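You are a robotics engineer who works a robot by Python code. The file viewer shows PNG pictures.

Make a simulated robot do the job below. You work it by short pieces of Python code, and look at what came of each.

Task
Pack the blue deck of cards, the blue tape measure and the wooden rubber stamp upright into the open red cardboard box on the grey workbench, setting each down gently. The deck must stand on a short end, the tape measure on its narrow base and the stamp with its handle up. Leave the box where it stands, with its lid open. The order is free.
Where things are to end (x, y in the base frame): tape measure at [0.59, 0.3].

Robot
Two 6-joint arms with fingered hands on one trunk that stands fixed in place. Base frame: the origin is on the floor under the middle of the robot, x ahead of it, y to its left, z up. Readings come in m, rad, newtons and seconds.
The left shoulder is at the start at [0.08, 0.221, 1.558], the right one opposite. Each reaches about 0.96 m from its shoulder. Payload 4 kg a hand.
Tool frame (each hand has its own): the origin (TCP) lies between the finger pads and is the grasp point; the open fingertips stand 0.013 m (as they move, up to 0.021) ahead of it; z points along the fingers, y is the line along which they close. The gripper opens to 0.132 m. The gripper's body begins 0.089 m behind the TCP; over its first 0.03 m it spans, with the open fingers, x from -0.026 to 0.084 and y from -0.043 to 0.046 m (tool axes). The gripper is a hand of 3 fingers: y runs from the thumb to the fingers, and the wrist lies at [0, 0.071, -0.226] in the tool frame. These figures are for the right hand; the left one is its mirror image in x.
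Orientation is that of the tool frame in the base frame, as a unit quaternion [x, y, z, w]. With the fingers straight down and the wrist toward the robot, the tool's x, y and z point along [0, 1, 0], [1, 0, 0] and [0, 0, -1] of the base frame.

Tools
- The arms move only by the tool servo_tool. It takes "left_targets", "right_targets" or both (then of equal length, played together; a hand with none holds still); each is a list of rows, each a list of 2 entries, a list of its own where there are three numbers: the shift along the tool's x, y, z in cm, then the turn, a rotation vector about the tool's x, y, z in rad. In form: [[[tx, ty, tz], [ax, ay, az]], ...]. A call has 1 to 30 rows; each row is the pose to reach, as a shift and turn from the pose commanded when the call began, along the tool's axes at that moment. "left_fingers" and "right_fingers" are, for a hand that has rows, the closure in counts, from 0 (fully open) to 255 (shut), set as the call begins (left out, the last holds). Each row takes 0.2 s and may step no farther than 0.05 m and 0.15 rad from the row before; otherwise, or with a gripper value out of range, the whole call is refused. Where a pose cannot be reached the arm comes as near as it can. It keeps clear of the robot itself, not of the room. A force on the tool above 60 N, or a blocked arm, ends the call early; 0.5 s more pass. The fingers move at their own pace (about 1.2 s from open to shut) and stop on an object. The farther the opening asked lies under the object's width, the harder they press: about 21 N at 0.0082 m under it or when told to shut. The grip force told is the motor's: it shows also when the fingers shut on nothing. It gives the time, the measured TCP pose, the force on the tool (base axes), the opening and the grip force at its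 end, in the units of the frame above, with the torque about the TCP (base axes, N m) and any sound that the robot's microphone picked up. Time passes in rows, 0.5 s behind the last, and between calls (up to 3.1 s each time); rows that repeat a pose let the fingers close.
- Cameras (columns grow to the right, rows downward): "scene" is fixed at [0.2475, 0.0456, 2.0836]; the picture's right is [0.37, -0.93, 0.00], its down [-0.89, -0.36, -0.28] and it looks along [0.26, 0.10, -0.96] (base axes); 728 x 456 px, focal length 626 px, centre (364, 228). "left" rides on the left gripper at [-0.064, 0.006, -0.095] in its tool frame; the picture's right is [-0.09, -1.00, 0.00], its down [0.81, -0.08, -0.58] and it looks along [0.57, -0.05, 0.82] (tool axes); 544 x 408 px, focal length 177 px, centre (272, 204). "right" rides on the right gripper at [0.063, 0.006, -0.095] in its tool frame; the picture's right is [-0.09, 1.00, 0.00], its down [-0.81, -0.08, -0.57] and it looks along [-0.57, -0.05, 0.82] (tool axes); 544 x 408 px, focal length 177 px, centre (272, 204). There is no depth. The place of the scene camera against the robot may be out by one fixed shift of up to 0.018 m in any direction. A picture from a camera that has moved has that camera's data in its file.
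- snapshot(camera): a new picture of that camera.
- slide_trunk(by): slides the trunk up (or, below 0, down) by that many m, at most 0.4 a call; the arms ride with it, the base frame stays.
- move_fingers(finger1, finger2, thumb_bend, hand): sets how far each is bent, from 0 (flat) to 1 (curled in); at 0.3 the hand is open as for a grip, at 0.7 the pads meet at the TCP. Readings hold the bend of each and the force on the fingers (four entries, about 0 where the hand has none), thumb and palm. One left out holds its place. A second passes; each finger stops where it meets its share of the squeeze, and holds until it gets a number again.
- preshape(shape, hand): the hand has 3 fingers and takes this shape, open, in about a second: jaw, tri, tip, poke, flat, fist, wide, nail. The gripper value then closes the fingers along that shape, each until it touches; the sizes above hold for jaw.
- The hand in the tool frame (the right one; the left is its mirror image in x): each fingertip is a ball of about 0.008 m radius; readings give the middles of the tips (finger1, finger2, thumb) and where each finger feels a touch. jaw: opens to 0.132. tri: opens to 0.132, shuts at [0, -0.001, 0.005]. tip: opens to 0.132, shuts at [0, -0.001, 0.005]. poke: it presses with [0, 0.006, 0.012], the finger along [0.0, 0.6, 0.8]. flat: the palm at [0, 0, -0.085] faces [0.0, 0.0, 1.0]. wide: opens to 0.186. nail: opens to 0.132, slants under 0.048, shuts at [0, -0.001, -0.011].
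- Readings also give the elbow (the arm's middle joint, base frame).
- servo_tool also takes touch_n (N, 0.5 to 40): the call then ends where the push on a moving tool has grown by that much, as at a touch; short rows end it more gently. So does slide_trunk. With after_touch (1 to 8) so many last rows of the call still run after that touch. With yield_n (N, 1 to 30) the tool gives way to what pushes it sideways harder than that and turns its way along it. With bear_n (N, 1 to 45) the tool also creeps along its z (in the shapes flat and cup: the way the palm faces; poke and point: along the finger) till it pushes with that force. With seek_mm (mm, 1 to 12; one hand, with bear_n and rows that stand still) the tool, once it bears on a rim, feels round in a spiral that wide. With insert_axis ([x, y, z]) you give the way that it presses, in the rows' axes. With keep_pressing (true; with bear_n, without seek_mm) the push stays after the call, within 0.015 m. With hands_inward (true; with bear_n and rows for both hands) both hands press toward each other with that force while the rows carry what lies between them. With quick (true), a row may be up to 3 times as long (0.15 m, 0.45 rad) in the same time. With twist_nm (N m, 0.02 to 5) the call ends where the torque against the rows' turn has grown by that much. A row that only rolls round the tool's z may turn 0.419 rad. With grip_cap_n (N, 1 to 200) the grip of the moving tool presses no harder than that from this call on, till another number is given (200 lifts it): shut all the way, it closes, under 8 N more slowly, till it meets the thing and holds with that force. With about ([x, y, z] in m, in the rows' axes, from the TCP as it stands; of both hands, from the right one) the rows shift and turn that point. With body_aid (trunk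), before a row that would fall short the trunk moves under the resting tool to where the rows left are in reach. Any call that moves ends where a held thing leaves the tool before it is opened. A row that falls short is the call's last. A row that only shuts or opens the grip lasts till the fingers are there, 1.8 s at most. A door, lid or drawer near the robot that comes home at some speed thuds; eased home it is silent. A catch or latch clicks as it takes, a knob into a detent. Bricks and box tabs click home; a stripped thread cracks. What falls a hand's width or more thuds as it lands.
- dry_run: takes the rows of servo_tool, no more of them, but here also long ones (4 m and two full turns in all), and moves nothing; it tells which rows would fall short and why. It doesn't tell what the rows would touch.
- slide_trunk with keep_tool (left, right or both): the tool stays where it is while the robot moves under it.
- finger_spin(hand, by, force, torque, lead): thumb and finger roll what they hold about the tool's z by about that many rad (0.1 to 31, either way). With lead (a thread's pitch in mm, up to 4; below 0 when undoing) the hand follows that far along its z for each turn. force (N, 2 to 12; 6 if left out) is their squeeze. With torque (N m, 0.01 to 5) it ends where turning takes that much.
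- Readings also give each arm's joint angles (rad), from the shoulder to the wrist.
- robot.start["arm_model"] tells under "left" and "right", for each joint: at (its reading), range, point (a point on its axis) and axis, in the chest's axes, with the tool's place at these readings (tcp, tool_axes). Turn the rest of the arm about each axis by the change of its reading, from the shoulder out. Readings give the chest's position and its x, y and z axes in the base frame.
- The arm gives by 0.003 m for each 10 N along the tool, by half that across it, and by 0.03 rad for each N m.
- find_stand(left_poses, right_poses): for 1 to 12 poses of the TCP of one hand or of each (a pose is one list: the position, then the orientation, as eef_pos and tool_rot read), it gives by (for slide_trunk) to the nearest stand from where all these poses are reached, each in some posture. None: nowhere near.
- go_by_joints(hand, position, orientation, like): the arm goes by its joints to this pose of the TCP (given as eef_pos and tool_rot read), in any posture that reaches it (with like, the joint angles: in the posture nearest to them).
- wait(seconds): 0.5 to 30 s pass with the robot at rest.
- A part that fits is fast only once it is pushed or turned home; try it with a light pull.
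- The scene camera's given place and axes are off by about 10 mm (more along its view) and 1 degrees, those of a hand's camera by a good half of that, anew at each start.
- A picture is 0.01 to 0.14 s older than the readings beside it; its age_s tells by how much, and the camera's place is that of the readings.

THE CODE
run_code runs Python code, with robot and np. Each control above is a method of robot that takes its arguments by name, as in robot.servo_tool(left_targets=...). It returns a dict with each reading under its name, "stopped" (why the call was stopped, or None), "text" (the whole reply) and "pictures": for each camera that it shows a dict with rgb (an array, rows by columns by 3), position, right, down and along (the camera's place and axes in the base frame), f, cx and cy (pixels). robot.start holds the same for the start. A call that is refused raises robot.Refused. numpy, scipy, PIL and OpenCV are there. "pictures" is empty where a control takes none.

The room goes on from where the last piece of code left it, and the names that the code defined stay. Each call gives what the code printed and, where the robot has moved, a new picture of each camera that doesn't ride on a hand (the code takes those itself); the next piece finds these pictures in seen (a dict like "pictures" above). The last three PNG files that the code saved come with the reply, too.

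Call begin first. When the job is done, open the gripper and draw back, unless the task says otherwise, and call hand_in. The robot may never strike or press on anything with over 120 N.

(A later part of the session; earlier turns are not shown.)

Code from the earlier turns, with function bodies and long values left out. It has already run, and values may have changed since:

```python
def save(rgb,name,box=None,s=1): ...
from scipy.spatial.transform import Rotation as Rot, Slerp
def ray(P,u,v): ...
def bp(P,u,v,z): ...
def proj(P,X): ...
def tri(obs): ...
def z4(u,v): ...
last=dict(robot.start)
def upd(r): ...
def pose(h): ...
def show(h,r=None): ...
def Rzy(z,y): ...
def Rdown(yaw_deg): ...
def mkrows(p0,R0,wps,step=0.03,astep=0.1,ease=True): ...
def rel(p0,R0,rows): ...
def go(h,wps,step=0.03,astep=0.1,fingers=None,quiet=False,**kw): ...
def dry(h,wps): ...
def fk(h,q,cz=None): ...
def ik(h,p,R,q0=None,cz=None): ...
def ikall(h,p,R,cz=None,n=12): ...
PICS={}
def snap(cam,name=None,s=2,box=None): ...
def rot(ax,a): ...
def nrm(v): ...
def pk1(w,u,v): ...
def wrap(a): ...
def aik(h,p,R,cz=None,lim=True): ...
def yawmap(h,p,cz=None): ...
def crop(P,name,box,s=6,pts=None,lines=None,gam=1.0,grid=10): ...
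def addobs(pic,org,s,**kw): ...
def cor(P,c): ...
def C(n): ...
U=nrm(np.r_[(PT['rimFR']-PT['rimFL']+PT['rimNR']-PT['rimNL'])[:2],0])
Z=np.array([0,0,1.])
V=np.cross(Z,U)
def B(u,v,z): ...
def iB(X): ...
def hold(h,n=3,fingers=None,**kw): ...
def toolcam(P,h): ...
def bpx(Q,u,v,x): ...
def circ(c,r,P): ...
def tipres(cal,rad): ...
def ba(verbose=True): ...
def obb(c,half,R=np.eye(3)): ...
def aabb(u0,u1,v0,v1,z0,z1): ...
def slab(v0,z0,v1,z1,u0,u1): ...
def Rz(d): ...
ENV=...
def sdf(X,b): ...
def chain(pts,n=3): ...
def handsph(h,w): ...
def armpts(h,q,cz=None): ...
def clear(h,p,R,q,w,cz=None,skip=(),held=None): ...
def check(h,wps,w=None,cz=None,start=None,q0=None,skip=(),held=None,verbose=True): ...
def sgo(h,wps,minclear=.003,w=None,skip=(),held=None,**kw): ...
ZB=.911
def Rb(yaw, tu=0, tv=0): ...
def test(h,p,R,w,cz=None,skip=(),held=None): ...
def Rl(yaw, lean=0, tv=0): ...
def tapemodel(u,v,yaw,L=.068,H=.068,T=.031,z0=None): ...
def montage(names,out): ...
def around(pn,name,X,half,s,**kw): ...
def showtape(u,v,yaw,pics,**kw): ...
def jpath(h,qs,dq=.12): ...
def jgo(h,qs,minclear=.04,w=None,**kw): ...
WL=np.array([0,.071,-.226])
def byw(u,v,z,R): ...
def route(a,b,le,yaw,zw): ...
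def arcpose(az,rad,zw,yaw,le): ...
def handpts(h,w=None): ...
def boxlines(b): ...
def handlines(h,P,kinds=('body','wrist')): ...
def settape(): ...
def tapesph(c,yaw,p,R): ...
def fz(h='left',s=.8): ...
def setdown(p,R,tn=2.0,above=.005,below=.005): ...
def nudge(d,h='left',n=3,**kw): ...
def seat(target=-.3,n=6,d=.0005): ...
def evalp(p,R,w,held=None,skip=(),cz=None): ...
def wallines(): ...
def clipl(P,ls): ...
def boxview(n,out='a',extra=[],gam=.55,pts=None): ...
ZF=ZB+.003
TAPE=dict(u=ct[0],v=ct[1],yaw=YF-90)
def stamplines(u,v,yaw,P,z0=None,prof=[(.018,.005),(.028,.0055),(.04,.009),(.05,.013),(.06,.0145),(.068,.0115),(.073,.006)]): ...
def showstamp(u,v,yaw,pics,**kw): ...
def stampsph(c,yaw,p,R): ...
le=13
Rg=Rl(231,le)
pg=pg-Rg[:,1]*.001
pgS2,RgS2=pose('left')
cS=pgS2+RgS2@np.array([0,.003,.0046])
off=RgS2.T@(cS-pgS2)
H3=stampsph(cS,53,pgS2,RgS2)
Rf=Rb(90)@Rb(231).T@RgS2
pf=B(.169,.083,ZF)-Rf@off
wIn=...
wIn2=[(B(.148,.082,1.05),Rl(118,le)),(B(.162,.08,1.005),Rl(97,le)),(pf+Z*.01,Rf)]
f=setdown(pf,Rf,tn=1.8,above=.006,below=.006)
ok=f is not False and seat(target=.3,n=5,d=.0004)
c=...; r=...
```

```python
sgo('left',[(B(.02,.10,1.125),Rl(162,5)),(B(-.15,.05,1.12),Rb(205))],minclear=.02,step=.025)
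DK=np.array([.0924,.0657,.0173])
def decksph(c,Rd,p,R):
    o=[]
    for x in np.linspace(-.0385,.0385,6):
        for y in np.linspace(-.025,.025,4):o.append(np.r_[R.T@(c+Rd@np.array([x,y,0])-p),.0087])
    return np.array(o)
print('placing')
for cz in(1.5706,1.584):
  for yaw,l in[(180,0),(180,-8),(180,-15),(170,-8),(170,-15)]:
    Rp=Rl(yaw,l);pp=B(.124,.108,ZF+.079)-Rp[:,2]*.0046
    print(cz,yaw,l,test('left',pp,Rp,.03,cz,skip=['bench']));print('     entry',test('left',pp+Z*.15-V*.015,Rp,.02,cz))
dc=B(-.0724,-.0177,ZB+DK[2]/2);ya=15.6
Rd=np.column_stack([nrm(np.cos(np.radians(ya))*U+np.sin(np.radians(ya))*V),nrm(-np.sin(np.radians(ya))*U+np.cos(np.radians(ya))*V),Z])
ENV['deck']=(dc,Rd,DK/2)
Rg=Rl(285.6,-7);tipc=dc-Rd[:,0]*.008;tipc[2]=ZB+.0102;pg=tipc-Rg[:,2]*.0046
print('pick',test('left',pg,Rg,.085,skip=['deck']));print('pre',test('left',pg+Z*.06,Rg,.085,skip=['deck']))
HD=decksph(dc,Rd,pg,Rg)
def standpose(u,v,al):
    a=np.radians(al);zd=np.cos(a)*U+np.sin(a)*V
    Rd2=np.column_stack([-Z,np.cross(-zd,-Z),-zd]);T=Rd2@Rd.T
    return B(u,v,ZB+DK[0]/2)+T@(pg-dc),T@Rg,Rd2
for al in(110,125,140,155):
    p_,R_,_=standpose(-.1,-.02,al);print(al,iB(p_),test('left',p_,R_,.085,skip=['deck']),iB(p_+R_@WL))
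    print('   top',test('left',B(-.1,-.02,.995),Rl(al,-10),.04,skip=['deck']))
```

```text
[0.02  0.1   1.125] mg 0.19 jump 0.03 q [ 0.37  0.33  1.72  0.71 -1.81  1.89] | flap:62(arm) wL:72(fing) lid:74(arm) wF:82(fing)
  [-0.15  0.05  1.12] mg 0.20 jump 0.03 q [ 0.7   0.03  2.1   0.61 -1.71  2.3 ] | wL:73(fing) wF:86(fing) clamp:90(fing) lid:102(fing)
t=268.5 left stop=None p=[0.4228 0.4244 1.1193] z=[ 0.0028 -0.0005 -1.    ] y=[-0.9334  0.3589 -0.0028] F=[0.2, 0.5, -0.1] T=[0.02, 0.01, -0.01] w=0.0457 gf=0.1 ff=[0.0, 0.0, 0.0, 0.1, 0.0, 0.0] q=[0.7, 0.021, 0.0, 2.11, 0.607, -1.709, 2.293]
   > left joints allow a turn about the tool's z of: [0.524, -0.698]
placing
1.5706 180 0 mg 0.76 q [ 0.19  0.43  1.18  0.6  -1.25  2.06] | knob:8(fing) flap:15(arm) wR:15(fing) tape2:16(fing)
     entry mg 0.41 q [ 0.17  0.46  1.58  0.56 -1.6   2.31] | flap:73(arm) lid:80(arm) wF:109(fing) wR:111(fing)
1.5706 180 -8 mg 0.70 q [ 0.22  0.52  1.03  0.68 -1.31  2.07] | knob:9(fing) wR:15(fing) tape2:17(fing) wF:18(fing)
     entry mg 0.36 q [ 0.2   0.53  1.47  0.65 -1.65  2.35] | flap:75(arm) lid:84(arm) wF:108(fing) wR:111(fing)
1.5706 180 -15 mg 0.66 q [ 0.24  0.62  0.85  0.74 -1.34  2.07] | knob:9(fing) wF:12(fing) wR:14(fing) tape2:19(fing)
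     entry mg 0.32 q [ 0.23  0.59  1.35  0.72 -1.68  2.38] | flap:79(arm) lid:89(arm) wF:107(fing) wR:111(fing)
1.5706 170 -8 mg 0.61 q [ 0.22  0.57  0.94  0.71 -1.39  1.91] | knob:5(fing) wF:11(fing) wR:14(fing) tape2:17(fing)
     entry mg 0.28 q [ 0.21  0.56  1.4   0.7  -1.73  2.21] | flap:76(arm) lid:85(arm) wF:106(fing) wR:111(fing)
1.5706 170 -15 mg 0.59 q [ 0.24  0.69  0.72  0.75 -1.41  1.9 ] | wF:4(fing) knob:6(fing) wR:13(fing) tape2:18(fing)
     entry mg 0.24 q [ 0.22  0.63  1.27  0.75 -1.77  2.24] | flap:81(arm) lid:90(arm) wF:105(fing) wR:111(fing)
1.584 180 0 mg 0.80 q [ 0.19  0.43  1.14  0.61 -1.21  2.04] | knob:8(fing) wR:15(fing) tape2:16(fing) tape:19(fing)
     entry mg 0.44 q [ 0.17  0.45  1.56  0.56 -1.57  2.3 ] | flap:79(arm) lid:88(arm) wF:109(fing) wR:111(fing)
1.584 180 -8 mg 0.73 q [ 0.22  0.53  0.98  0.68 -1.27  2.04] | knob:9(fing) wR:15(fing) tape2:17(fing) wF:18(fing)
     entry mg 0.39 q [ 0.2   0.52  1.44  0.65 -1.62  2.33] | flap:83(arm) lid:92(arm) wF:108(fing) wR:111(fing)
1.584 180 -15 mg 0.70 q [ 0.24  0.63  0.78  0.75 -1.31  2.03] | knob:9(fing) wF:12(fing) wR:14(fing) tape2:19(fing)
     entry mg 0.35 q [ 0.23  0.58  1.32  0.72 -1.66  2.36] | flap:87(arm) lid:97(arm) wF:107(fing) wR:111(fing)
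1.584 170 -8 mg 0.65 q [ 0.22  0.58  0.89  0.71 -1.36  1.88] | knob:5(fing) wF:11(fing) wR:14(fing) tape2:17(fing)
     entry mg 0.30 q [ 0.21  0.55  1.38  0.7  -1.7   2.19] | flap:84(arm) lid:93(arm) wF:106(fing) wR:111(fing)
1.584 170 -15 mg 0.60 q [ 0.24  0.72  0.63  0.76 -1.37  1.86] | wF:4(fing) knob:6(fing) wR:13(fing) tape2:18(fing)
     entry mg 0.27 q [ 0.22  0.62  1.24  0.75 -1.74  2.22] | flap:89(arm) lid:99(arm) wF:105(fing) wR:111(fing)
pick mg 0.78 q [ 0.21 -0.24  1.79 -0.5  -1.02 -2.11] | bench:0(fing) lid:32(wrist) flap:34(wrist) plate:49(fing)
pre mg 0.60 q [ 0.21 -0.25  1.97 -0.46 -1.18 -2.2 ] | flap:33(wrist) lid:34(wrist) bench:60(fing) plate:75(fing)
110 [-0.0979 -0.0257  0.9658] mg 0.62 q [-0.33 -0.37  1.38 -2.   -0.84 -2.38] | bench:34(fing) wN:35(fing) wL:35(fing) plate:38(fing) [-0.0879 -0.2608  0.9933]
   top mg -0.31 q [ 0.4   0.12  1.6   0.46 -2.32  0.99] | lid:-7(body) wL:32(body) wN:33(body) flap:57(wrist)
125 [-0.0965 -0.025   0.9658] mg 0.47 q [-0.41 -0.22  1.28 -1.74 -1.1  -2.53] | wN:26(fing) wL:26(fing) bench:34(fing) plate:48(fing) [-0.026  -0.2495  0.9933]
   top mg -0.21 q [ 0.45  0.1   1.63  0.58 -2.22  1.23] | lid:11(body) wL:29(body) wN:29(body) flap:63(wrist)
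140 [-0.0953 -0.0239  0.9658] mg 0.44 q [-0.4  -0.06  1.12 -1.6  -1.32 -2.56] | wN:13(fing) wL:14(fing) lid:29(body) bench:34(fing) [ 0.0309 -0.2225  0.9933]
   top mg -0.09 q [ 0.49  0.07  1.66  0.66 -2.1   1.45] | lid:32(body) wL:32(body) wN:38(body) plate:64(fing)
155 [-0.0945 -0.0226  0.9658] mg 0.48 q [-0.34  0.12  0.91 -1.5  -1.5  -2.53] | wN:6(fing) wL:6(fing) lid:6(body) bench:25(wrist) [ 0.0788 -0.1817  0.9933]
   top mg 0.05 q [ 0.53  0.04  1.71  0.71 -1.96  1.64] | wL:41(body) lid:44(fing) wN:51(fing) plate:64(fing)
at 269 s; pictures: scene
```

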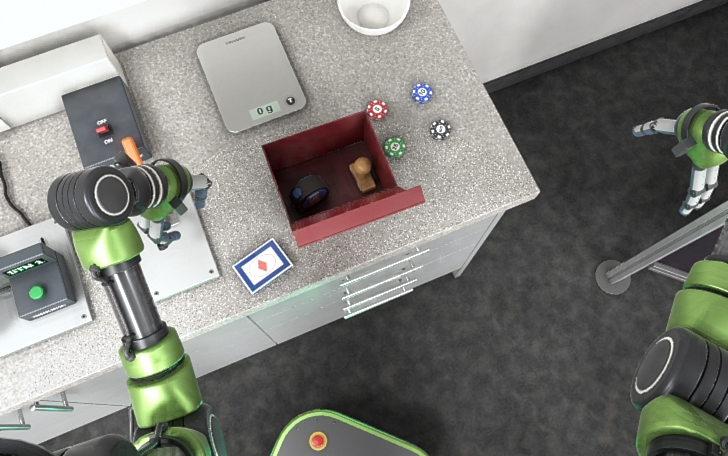

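```python
AL=148;SPOT=(-.115,-.024);CZ=1.582
ps,Rs,RdS=standpose(*SPOT,AL)
def mid(R1,R2,t): return R1@Rot.from_rotvec(t*Rot.from_matrix(R1.T@R2).as_rotvec()).as_matrix()
q0=[s for s,m in aik('left',pg,Rg,CZ) if s[5]<0][0]
wUp=[(pg+Z*.04-U*.01,Rg),(B(-.115,-.03,1.0),mid(Rg,Rs,.2)),(B(-.125,-.04,1.01),mid(Rg,Rs,.5)),(B(-.12,-.035,1.005),mid(Rg,Rs,.8)),(ps+Z*.025,Rs),(ps+Z*.005,Rs)]
c=check('left',wUp,w=.064,cz=CZ,start=(pg+Z*.005,Rg),q0=q0,held=HD,skip=['deck'])
flat=ENV['deck'];ENV['deck']=(B(*SPOT,ZB+DK[0]/2),RdS,DK/2)
wBack=[(ps-Rs[:,2]*.03,Rs),(ps-Rs[:,2]*.05-V*.03,Rs),(ps-Rs[:,2]*.05-V*.07+Z*.02,Rs),(B(-.11,-.11,1.06),mid(Rg,Rs,.7)),(B(-.14,-.05,1.09),mid(Rg,Rs,.35)),(B(-.14,.03,1.11),Rb(280))]
c=check('left',wBack,w=.084,cz=CZ,start=(ps,Rs),q0=c['q'])
ENV['deck']=flat
for z,l in((.995,-5),(1.03,0),(1.03,-5)):print(test('left',B(*SPOT,z),Rl(AL,l),.04,CZ,skip=['deck']))
```

```text
[-0.091 -0.02   0.966] mg 0.68 jump 0.05 q [ 0.24 -0.27  1.89 -0.47 -1.08 -2.18] | bench:14(held) plate:29(held) wN:32(held) wL:32(held)
  [-0.115 -0.03   1.   ] mg 0.61 jump 0.04 q [ 0.09 -0.26  1.95 -0.7  -1.25 -2.32] | flap:15(wrist) lid:15(wrist) plate:40(held) bench:42(held)
  [-0.125 -0.04   1.01 ] mg 0.55 jump 0.04 q [-0.16 -0.22  1.8  -1.05 -1.38 -2.45] | lid:-10(wrist) flap:-9(wrist) bench:49(held) wN:61(body)
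  [-0.12  -0.035  1.005] mg 0.43 jump 0.03 q [-0.31 -0.13  1.47 -1.35 -1.42 -2.57] | lid:-6(wrist) flap:1(wrist) bench:36(held) wN:38(body)
  [-0.11  -0.027  0.991] mg 0.40 jump 0.05 q [-0.36 -0.04  1.14 -1.54 -1.42 -2.6 ] | lid:6(body) bench:24(held) wN:26(fing) wL:27(fing)
  [-0.11  -0.027  0.971] mg 0.42 jump 0.04 q [-0.36  0.    1.02 -1.55 -1.41 -2.53] | bench:4(held) lid:17(body) wN:26(fing) wL:27(fing)
  [-0.085 -0.043  0.969] mg 0.49 jump 0.04 q [-0.44  0.06  0.95 -1.52 -1.48 -2.51] | deck:9(fing) wN:13(fing) wL:14(fing) lid:25(body)
  [-0.068 -0.084  0.972] mg 0.42 jump 0.03 q [-0.57  0.07  0.95 -1.45 -1.59 -2.51] | wN:18(fing) wL:20(fing) deck:24(fing) lid:39(body)
  [-0.068 -0.124  0.992] mg 0.30 jump 0.03 q [-0.69  0.    1.1  -1.4  -1.71 -2.57] | wN:47(fing) wL:48(fing) deck:54(fing) bench:56(fing)
  [-0.11 -0.11  1.06] mg 0.30 jump 0.08 q [-0.51 -0.23  1.81 -1.24 -1.69 -2.6 ] | lid:33(body) flap:34(body) deck:49(fing) wN:77(fing)
  [-0.14 -0.05  1.09] mg 0.33 jump 0.04 q [-0.03 -0.29  2.17 -0.85 -1.47 -2.57] | lid:2(wrist) flap:2(wrist) deck:59(fing) wN:97(fing)
  [-0.14  0.03  1.11] mg 0.33 jump 0.05 q [ 0.41 -0.1   2.17 -0.34 -1.45 -2.67] | flap:44(wrist) lid:49(wrist) deck:72(fing) clamp:88(fing)
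mg 0.03 q [ 0.57 -0.01  1.73  0.68 -1.98  1.44] | lid:51(body) wL:54(body) wN:58(body) plate:60(fing)
mg 0.00 q [ 0.58 -0.05  1.88  0.72 -2.    1.45] | lid:63(body) clamp:73(fing) flap:77(body) wN:83(fing)
mg -0.05 q [ 0.57 -0.01  1.83  0.72 -2.05  1.52] | lid:60(fing) clamp:72(fing) flap:75(wrist) wN:81(fing)
at 269 s; pictures: none, as the robot has not moved
```

```python
AL=150;SPOT=(-.12,-.026)
ps,Rs,RdS=standpose(*SPOT,AL);Rs100=standpose(*SPOT,100)[1];Rs125=standpose(*SPOT,125)[1]
wUp=[(pg+Z*.04-U*.02,Rg),(B(-.125,-.025,.99),mid(Rg,Rs100,.2)),(B(-.135,-.03,.995),mid(Rg,Rs100,.5)),(B(-.125,-.03,.995),mid(Rg,Rs125,.8)),(ps+Z*.02-U*.005,Rs125),(ps+Z*.015,Rs),(ps+Z*.005,Rs)]
c=check('left',wUp,w=.064,cz=CZ,start=(pg+Z*.005,Rg),q0=q0,held=HD,skip=['deck'])
flat=ENV['deck'];ENV['deck']=(B(*SPOT,ZB+DK[0]/2),RdS,DK/2)
wBack=[(ps-Rs[:,2]*.03,Rs),(ps-Rs[:,2]*.05-V*.03,Rs),(ps-Rs[:,2]*.05-V*.07+Z*.02,Rs),(B(-.13,-.11,1.03),mid(Rg,Rs125,.85)),(B(-.17,-.04,1.08),mid(Rg,Rs125,.45)),(B(-.16,.04,1.11),Rb(280))]
c=check('left',wBack,w=.084,cz=CZ,start=(ps,Rs),q0=c['q'])
ENV['deck']=flat
for z,l in((.995,-3),(.995,0),(1.03,0),(1.03,4)):print(test('left',B(*SPOT,z),Rl(AL,l),.04,CZ,skip=['deck']))
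```

```text
[-0.101 -0.02   0.966] mg 0.67 jump 0.04 q [ 0.27 -0.28  1.9  -0.45 -1.06 -2.22] | bench:12(held) plate:25(held) wN:33(held) wL:34(held)
  [-0.125 -0.025  0.99 ] mg 0.59 jump 0.03 q [ 0.13 -0.37  1.97 -0.73 -0.98 -2.33] | plate:33(held) bench:41(held) lid:45(wrist) flap:46(wrist)
  [-0.135 -0.03   0.995] mg 0.60 jump 0.04 q [-0.12 -0.46  1.87 -1.26 -0.84 -2.31] | bench:31(held) lid:47(wrist) flap:47(wrist) plate:56(held)
  [-0.125 -0.03   0.995] mg 0.51 jump 0.03 q [-0.33 -0.31  1.57 -1.49 -1.12 -2.49] | bench:25(held) plate:43(held) lid:46(body) wN:51(fing)
  [-0.12  -0.029  0.986] mg 0.47 jump 0.03 q [-0.38 -0.29  1.36 -1.75 -1.08 -2.54] | bench:19(held) plate:28(held) lid:45(body) wN:48(fing)
  [-0.115 -0.029  0.981] mg 0.43 jump 0.05 q [-0.36 -0.01  1.08 -1.54 -1.44 -2.56] | bench:14(held) lid:20(body) plate:29(held) wN:30(fing)
  [-0.115 -0.029  0.971] mg 0.46 jump 0.03 q [-0.36  0.01  1.01 -1.54 -1.44 -2.52] | bench:4(held) lid:22(body) wN:30(fing) wL:31(fing)
  [-0.089 -0.044  0.969] mg 0.50 jump 0.04 q [-0.43  0.07  0.94 -1.5  -1.5  -2.51] | deck:9(fing) wN:15(fing) wL:16(fing) lid:25(body)
  [-0.072 -0.084  0.972] mg 0.40 jump 0.03 q [-0.56  0.08  0.94 -1.44 -1.61 -2.5 ] | wN:19(fing) wL:20(fing) deck:24(fing) lid:37(body)
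  [-0.072 -0.124  0.992] mg 0.28 jump 0.03 q [-0.68  0.01  1.09 -1.39 -1.72 -2.57] | wN:49(fing) wL:50(fing) deck:53(fing) bench:55(body)
  [-0.13 -0.11  1.03] mg 0.31 jump 0.10 q [-0.7  -0.41  1.71 -1.43 -1.45 -2.56] | deck:38(fing) bench:78(fing) lid:79(body) wN:80(fing)
  [-0.17 -0.04  1.08] mg 0.37 jump 0.05 q [-0.03 -0.44  2.17 -0.96 -1.17 -2.63] | deck:37(fing) lid:44(wrist) flap:44(wrist) clamp:91(fing)
  [-0.16  0.04  1.11] mg 0.25 jump 0.05 q [ 0.48 -0.09  2.16 -0.3  -1.43 -2.73] | flap:58(wrist) lid:58(wrist) deck:61(fing) clamp:78(fing)
mg 0.06 q [ 0.59 -0.05  1.77  0.69 -1.95  1.43] | lid:57(body) plate:58(fing) wL:62(body) clamp:62(fing)
mg 0.09 q [ 0.6  -0.08  1.8   0.7  -1.92  1.4 ] | lid:58(body) plate:59(fing) clamp:63(fing) wL:66(body)
mg 0.01 q [ 0.6  -0.07  1.89  0.72 -1.99  1.47] | lid:67(fing) clamp:72(fing) flap:81(body) wN:87(fing)
mg 0.06 q [ 0.62 -0.11  1.93  0.73 -1.95  1.41] | lid:69(body) clamp:72(fing) flap:80(body) wN:88(fing)
at 269 s; pictures: none, as the robot has not moved
```

```python
qe=[s for s,m in aik('left',B(-.15,.06,1.11),Rb(283)) if s[5]<0][0];print(qe)
jgo('left',[[.72,.15,2.1,.2,-1.7,.3],[.7,.15,2.1,-.1,-1.65,-2.2],qe],w=.09,fingers=80)
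r=upd(robot.slide_trunk(by=float(last['trunk travel left (down, up)'][1])-.003));print(last['chest position'],last['trunk travel left (down, up)'])
w=[(B(-.115,.0,1.04),Rl(285.6,-5)),(pg+Z*.05-U*.005,Rg)]
sgo('left',w,minclear=.015,step=.018)
go('left',w[-1:]);PICS['L38']=snap('left')
around('L38','a',dc,85,6,lines=boxlines(ENV['deck']),gam=.8)
```

```text
[ 0.4573 -0.0145  0.      2.1184 -0.3366 -1.4855 -2.6813]
jpath 43 True 0.08325512872013724 [ 0.4571 -0.0142  0.      2.1181 -0.3366 -1.4856 -2.6812]
t=279.4 left stop=None p=[0.4308 0.4308 1.1097] z=[ 0.0069  0.0022 -1.    ] y=[-0.5392 -0.8422 -0.0055] F=[0.2, 0.4, 0.6] T=[-0.01, -0.02, 0.03] w=0.0898 gf=0.2 ff=[0.0, 0.1, 0.0, 0.1, 0.0, 0.1] q=[0.456, -0.024, 0.0, 2.131, -0.339, -1.48, -2.674]
   > left joints allow a turn about the tool's z of: [0.175, -1.047]
[0.003, 0.0, 1.5811] [-0.837, 0.003]
  [-0.115 -0.     1.04 ] mg 0.35 jump 0.03 q [ 0.33 -0.22  2.07 -0.4  -1.27 -2.39] | clamp:60(fing) flap:72(wrist) lid:80(wrist) wN:95(fing)
  [-0.086 -0.02   0.976] mg 0.52 jump 0.03 q [ 0.22 -0.26  1.91 -0.47 -1.11 -2.19] | flap:36(wrist) lid:36(wrist) deck:37(fing) bench:50(fing)
t=282.9 left stop=None p=[0.4183 0.3292 0.9763] z=[ 0.1009 -0.0625 -0.9929] y=[-0.5047 -0.8633  0.003 ] F=[0.9, 0.6, -1.0] T=[0.0, 0.01, -0.01] w=0.0898 gf=0.0 ff=[0.1, 0.0, 0.1, 0.1, 0.1, 0.0] q=[0.22, -0.262, 0.0, 1.918, -0.469, -1.119, -2.185]
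   > left joints allow a turn about the tool's z of: [0.524, -1.396]
t=283.4 left stop=None p=[0.4163 0.3292 0.9746] z=[ 0.1054 -0.0617 -0.9925] y=[-0.505  -0.8631  0.    ] F=[-0.5, 0.2, 0.1] T=[0.01, 0.01, 0.01] w=0.0898 gf=0.0 ff=[0.1, 0.1, 0.0, 0.1, 0.1, 0.1] q=[0.22, -0.269, 0.0, 1.922, -0.473, -1.108, -2.18]
   > left joints allow a turn about the tool's z of: [0.524, -1.396]
at 283 s; pictures: scene, a.png
```

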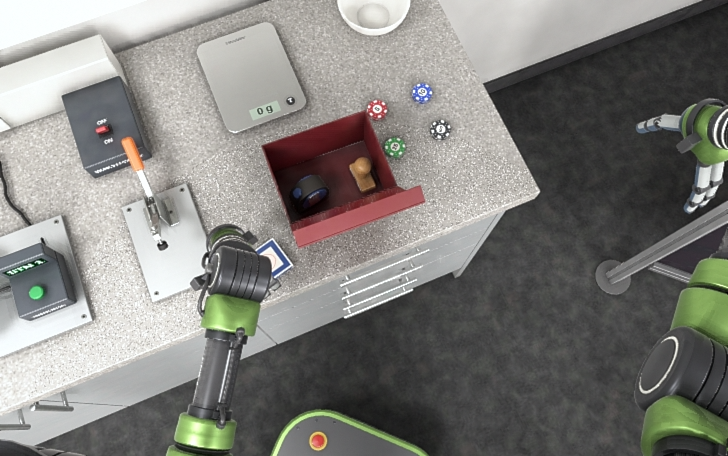

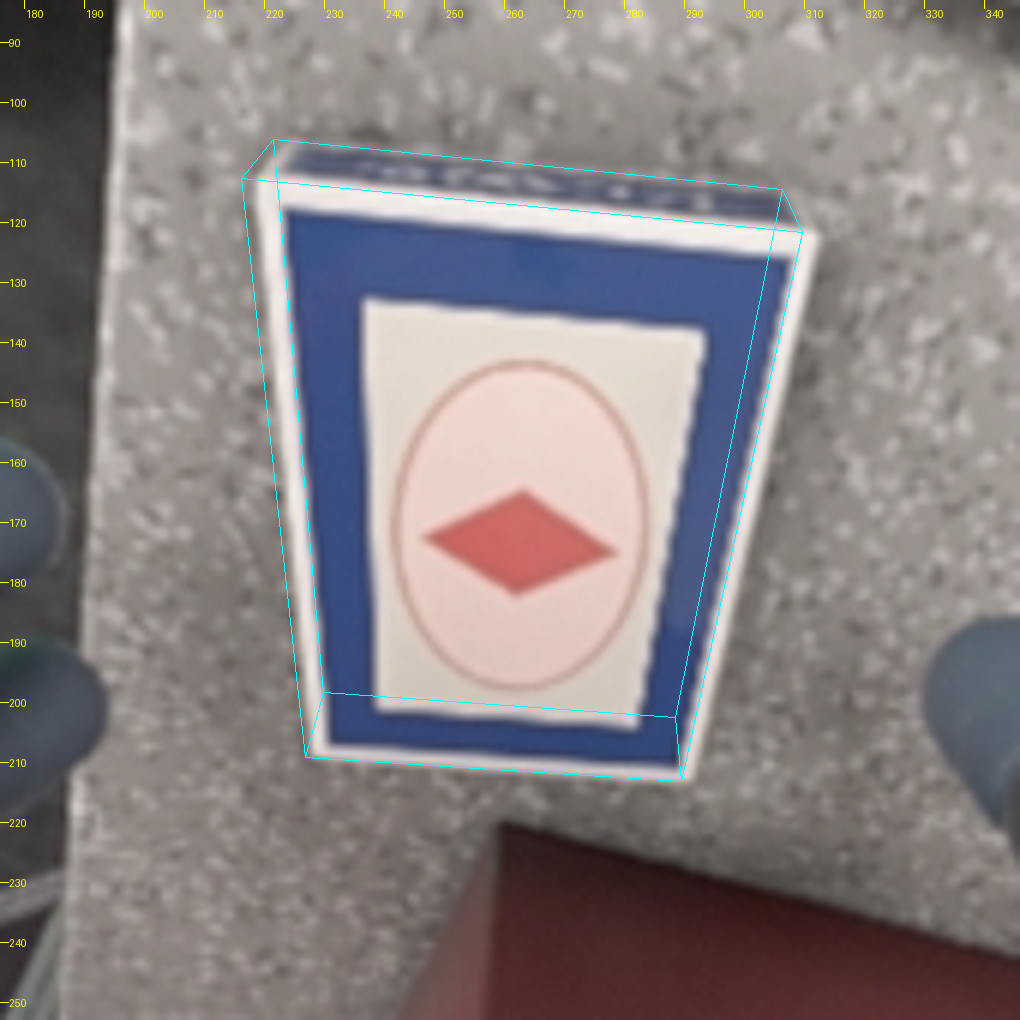

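```python
dc=dc+Rd[:,1]*.0019;ENV['deck']=(dc,Rd,DK/2)
tipc=dc-Rd[:,0]*.008;tipc[2]=ZB+.0102;pg=tipc-Rg[:,2]*.0046
go('left',[(pg+Z*.007,Rg)],step=.008,touch_n=4)
go('left',[(pg+Z*.006,Rg)],fingers=95)
r=go('left',[(pg-Z*.004,Rg)],step=.001,touch_n=2)
print(fz());p,R=pose('left');print(iB(p),iB(pg),[iB(p+R@t) for t in last['left_fingertips']])
nudge([0,0,.0007]);print(fz(),iB(pose('left')[0]))
PICS['L39']=snap('left')
around('L39','a',dc,110,4,lines=boxlines(ENV['deck']),gam=.8)
```

```text
t=285.5 left stop=None p=[0.4198 0.329  0.934 ] z=[ 0.1078 -0.0603 -0.9923] y=[-0.5048 -0.8632 -0.0024] F=[-0.1, 0.3, 0.3] T=[-0.02, 0.02, -0.02] w=0.0898 gf=0.0 ff=[0.0, 0.0, 0.0, 0.0, 0.0, 0.1] q=[0.215, -0.253, 0.0, 1.787, -0.508, -1.005, -2.11]
   > left joints allow a turn about the tool's z of: [0.524, -1.571]
t=286.2 left stop=None p=[0.4221 0.327  0.9306] z=[ 0.1078 -0.0603 -0.9923] y=[-0.5048 -0.8632 -0.0024] F=[0.6, 0.4, 0.1] T=[0.01, 0.01, 0.01] w=0.0812 gf=0.0 ff=[0.0, 0.0, 0.0, 0.0, 0.0, 0.1] q=[0.204, -0.248, 0.0, 1.773, -0.515, -1.004, -2.094]
   > left joints allow a turn about the tool's z of: [0.524, -1.571]
t=288.4 left stop=stopped in row 9 (left hand): the force on the tool changed by as much as was asked; the commanded pose now lies on the row's line, as far along as the tool got p=[0.4223 0.327  0.9257] z=[ 0.0966 -0.0634 -0.9933] y=[-0.5048 -0.8632  0.006 ] F=[-0.5, 0.2, 0.2] T=[0.0, 0.01, 0.0] w=0.0828 gf=0.0 ff=[0.1, 0.0, 0.1, 0.1, 0.0, 0.1] q=[0.208, -0.239, 0.0, 1.754, -0.511, -1.002, -2.098]
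   > left joints allow a turn about the tool's z of: [0.524, -1.745]
   > stopped in row 9 (left hand): the force on the tool changed by as much as was asked; the commanded pose now lies on the row's line, as far along as the tool got
[-0.38  0.39  0.48]
[-0.08   -0.0183  0.9255] [-0.0812 -0.0182  0.9258] [array([-0.0778, -0.0688,  0.9198]), array([-0.0555, -0.0621,  0.9219]), array([-0.093 ,  0.0303,  0.9215])]
[ 0.17 -0.17  0.14] [-0.0795 -0.0181  0.9266]
at 291 s; pictures: scene, a.png
```

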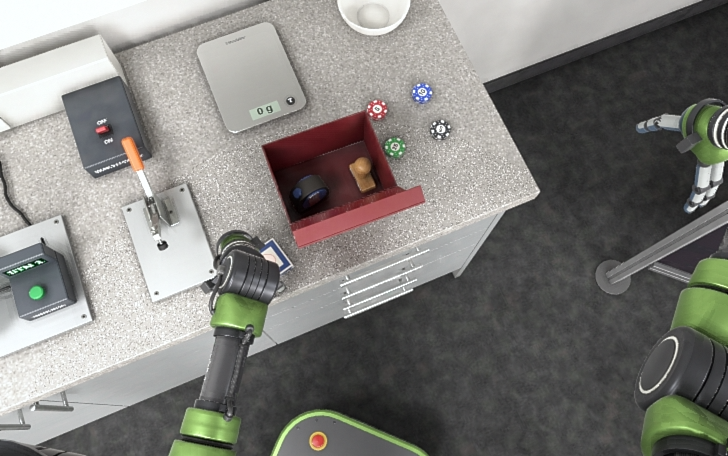

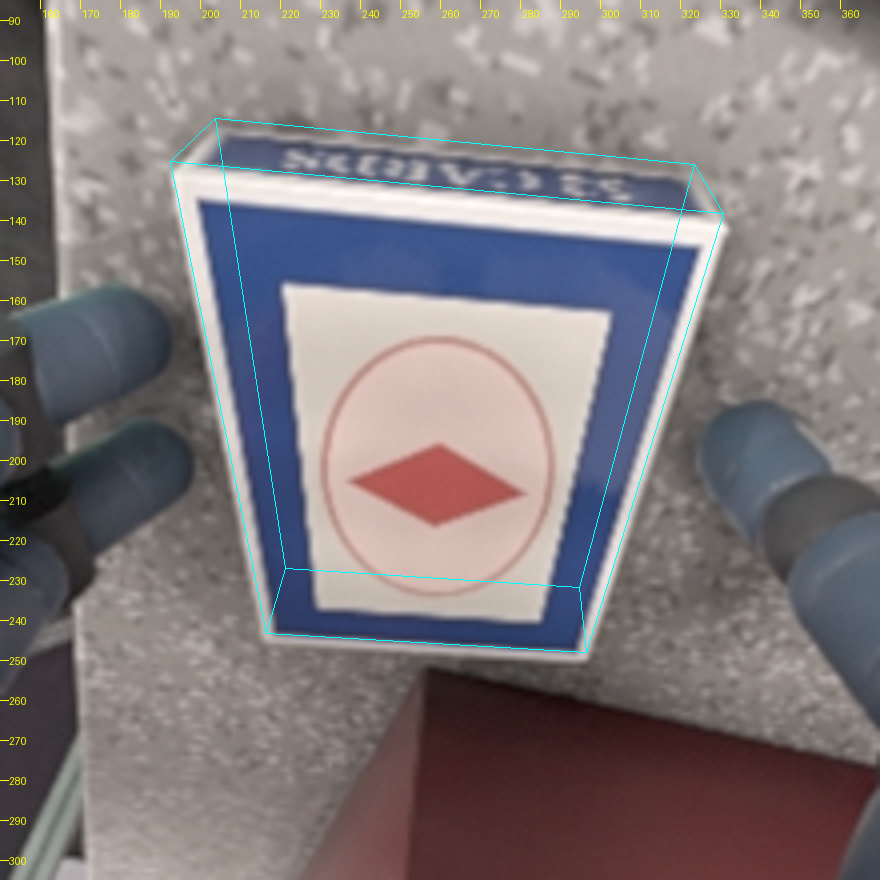

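```python
nudge([0,0,-.0003])
r=hold('left',2,116)
r=hold('left',7,165,grip_cap_n=15);show('left',r);print(r['left_fingertips'])
PICS['L40']=snap('left');pgD,RgD=pose('left')
if .058<last['left_gripper_width']<.07:
    go('left',[(pgD+Z*.015,RgD)],step=.004);print(fz())
PICS['L41']=snap('left')
for i,n in enumerate(('L40','L41')):crop(PICS[n],f't{i}',(165,100,365,270),4,gam=.8)
montage(['t0','t1'],'a')
```

```text
t=294.4 left stop=None p=[0.4227 0.3263 0.9264] z=[ 0.099  -0.062  -0.9932] y=[-0.5047 -0.8633  0.0035] F=[0.8, 0.8, 0.2] T=[-0.01, 0.01, 0.05] w=0.0607 gf=14.8 ff=[7.2, 7.2, 0.0, 0.0, 14.5, 0.1] q=[0.208, -0.239, 0.0, 1.754, -0.513, -1.002, -2.098]
   > left joints allow a turn about the tool's z of: [0.524, -1.571]
[[-0.0121, 0.039, 0.005], [0.0116, 0.0388, 0.0054], [-0.0003, -0.0375, 0.0042]]
t=295.7 left stop=None p=[0.4231 0.3256 0.9405] z=[ 0.0991 -0.062  -0.9931] y=[-0.5051 -0.863   0.0035] F=[0.0, -0.5, -0.6] T=[-0.01, 0.02, 0.0] w=0.0607 gf=15.2 ff=[7.3, 7.3, 0.0, 0.0, 14.5, 0.0] q=[0.202, -0.244, 0.0, 1.799, -0.504, -1.038, -2.115]
   > left joints allow a turn about the tool's z of: [0.524, -1.571]
[ 0.14  0.1  -1.01]
at 296 s; pictures: scene, a.png
```

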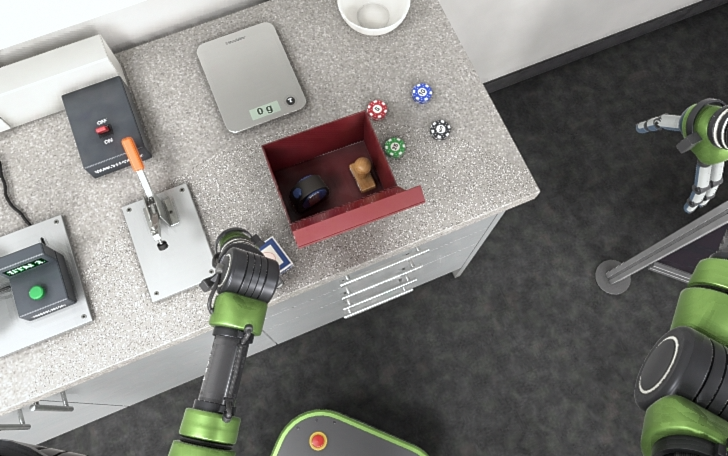

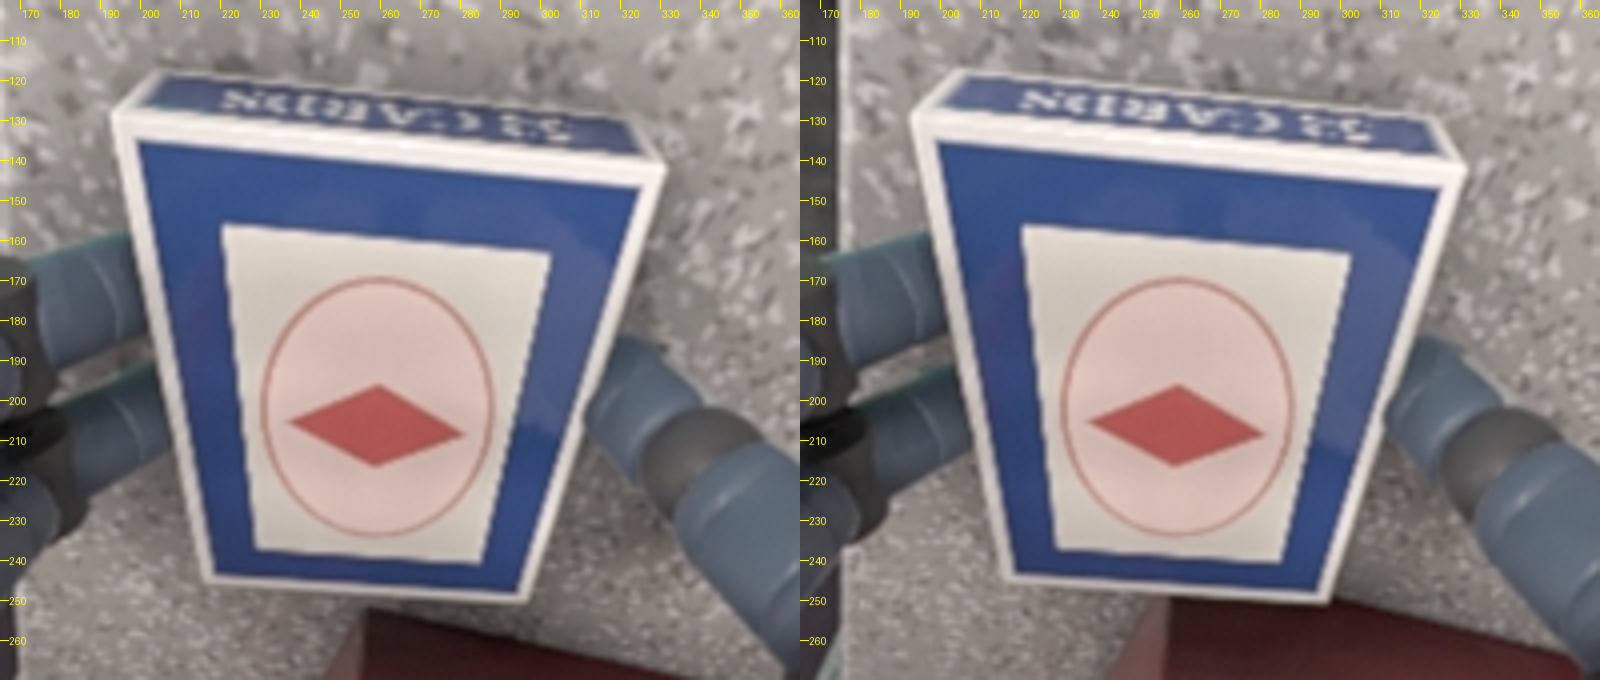

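```python
pg,Rg=pgD,RgD;dc=dc+Rd[:,0]*.0008
HD=decksph(dc,Rd,pg,Rg);ENV.pop('deck')
ps,Rs,RdS=standpose(*SPOT,AL);Rs100=standpose(*SPOT,103)[1];Rs125=standpose(*SPOT,125)[1]
wUp=[(pg+Z*.04-U*.02,Rg),(B(-.122,-.022,.99),mid(Rg,Rs100,.2)),(B(-.128,-.022,.995),mid(Rg,Rs100,.5)),(B(-.125,-.028,.995),mid(Rg,Rs125,.8)),(ps+Z*.02-U*.005,Rs125),(ps+Z*.015,Rs)]
c=check('left',wUp,held=HD)
p0,R0=pose('left');rows=mkrows(p0,R0,wUp+[(ps-Z*.003,Rs)],.03,.13);t=robot.dry_run(left_targets=rel(p0,R0,rows[:30]))['text'];print(len(rows),t)
if c['ok'] and c['clear']>.01 and 'every row' in t:
    go('left',wUp,step=.012,astep=.06);go('left',wUp[-1:])
    snap('left','L42')
    for i,n in enumerate(('L41','L42')):crop(PICS[n],f't{i}',(165,100,365,270),4,gam=.8)
    montage(['t0','t1'],'a')
```

```text
[-0.099 -0.018  0.966] mg 0.67 jump 0.03 q [ 0.27 -0.27  1.89 -0.45 -1.07 -2.22] | bench:21(held) plate:28(held) lid:31(wrist) flap:31(wrist)
  [-0.122 -0.022  0.99 ] mg 0.61 jump 0.03 q [ 0.12 -0.34  1.96 -0.73 -1.01 -2.34] | plate:34(held) lid:40(wrist) flap:40(wrist) bench:41(held)
  [-0.128 -0.022  0.995] mg 0.61 jump 0.04 q [-0.12 -0.41  1.84 -1.23 -0.88 -2.35] | bench:32(held) lid:37(wrist) flap:39(wrist) plate:54(held)
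  [-0.125 -0.028  0.995] mg 0.50 jump 0.03 q [-0.33 -0.3   1.56 -1.5  -1.12 -2.5 ] | bench:26(held) plate:41(held) lid:43(wrist) wN:51(fing)
  [-0.119 -0.03   0.985] mg 0.47 jump 0.03 q [-0.38 -0.28  1.35 -1.75 -1.09 -2.54] | bench:19(held) plate:29(held) lid:44(body) wN:49(fing)
  [-0.114 -0.03   0.98 ] mg 0.43 jump 0.05 q [-0.36 -0.    1.06 -1.54 -1.44 -2.56] | bench:14(held) lid:20(body) plate:29(held) wN:31(fing)
24 every row is in reach
left fingertips at the last pose, as now bent (base frame): [[0.35, 0.341, 0.973], [0.351, 0.338, 0.95], [0.426, 0.358, 0.962]]
t=306.4 left stop=None p=[0.3891 0.3434 0.9798] z=[-0.2432  0.963  -0.1159] y=[-0.9697 -0.2441  0.0063] F=[-0.3, 0.3, -1.0] T=[0.0, 0.01, 0.03] w=0.0606 gf=14.8 ff=[7.4, 7.4, 0.0, 0.0, 14.5, 0.0] q=[-0.365, -0.012, 0.0, 1.077, -1.534, -1.45, -2.567]
   > left joints allow a turn about the tool's z of: [0.349, -0.873]
t=307.0 left stop=None p=[0.3921 0.3429 0.9804] z=[-0.2475  0.9621 -0.1143] y=[-0.9683 -0.2497 -0.0046] F=[0.7, -0.2, -2.0] T=[0.03, -0.02, -0.03] w=0.0606 gf=15.5 ff=[7.2, 7.3, 0.0, 0.1, 14.4, 0.0] q=[-0.363, -0.005, 0.0, 1.068, -1.539, -1.452, -2.56]
   > left joints allow a turn about the tool's z of: [0.349, -0.873]
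at 307 s; pictures: scene, L42.png, a.png
```

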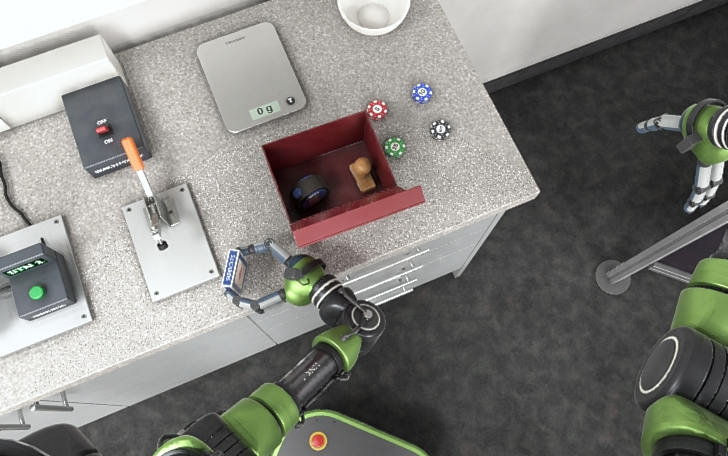

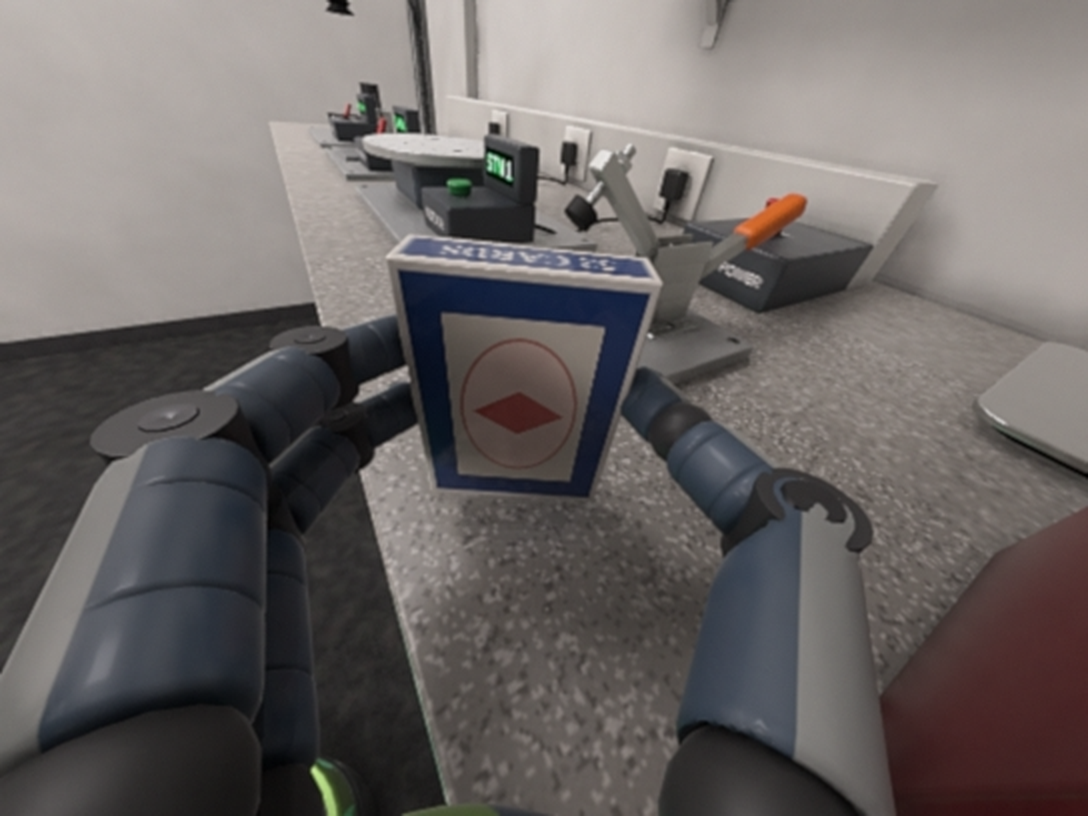

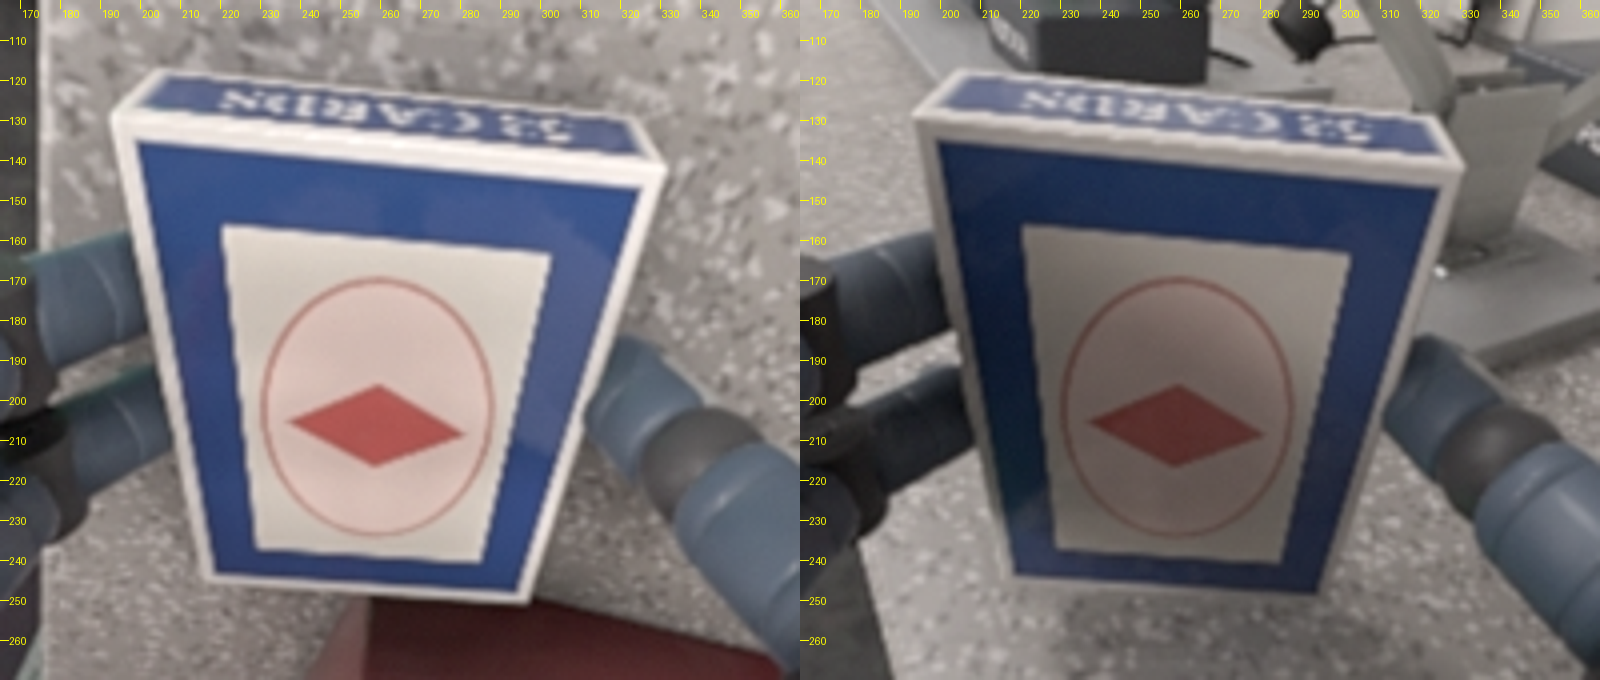

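```python
f=setdown(ps,Rs,tn=1.8,above=.005,below=.005)
ok=f is not False and seat(target=-.05,n=6,d=.0003)
if ok:
    for c in(138,131,122,108,92): r=hold('left',2,c);print(c,r['left_gripper_width'],r['left_finger forces'])
    show('left',r)
    PICS['L43']=snap('left')
    for i,n in enumerate(('L42','L43')):crop(PICS[n],f't{i}',(165,100,365,270),4,gam=.8)
    montage(['t0','t1'],'a')
```

```text
hover [-0.1123 -0.0288  0.9698] [-0.04  0.   -1.1 ]
t=312.1 left stop=stopped in row 11 (left hand): the force on the tool changed by as much as was asked; the commanded pose now lies on the row's line, as far along as the tool got p=[0.3896 0.3432 0.9631] z=[-0.2456  0.9622 -0.118 ] y=[-0.9689 -0.2476 -0.0023] F=[0.6, 0.2, -0.5] T=[0.0, -0.03, 0.02] w=0.0606 gf=15.5 ff=[7.4, 7.3, 0.0, 0.1, 14.6, 0.0] q=[-0.363, 0.021, 0.0, 0.981, -1.543, -1.449, -2.498]
   > left joints allow a turn about the tool's z of: [0.349, -0.698]
   > stopped in row 11 (left hand): the force on the tool changed by as much as was asked; the commanded pose now lies on the row's line, as far along as the tool got
down [-0.1147 -0.0301  0.9631] [ 0.08  0.36 -0.67]
 z 0.9631 [-0.44  0.19 -0.88]
 z 0.9632 [-0.06  0.61  1.31]
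138 0.0617 [3.4, 3.4, 0.1, 0.0, 6.7, 0.1]
131 0.0643 [0.2, 0.3, 0.1, 0.0, 0.6, 0.0]
122 0.0691 [0.0, 0.0, 0.1, 0.0, 0.0, 0.1]
108 0.0748 [0.0, 0.1, 0.1, 0.1, 0.0, 0.0]
92 0.0839 [0.0, 0.1, 0.0, 0.0, 0.1, 0.1]
t=319.1 left stop=None p=[0.3885 0.3429 0.963 ] z=[-0.2466  0.9618 -0.1185] y=[-0.9687 -0.2483  0.0009] F=[0.2, 0.9, 0.3] T=[0.03, -0.03, 0.0] w=0.0839 gf=0.1 ff=[0.0, 0.1, 0.0, 0.0, 0.1, 0.1] q=[-0.365, 0.024, 0.0, 0.974, -1.543, -1.449, -2.496]
   > left joints allow a turn about the tool's z of: [0.349, -0.698]
at 319 s; pictures: scene, a.png
```

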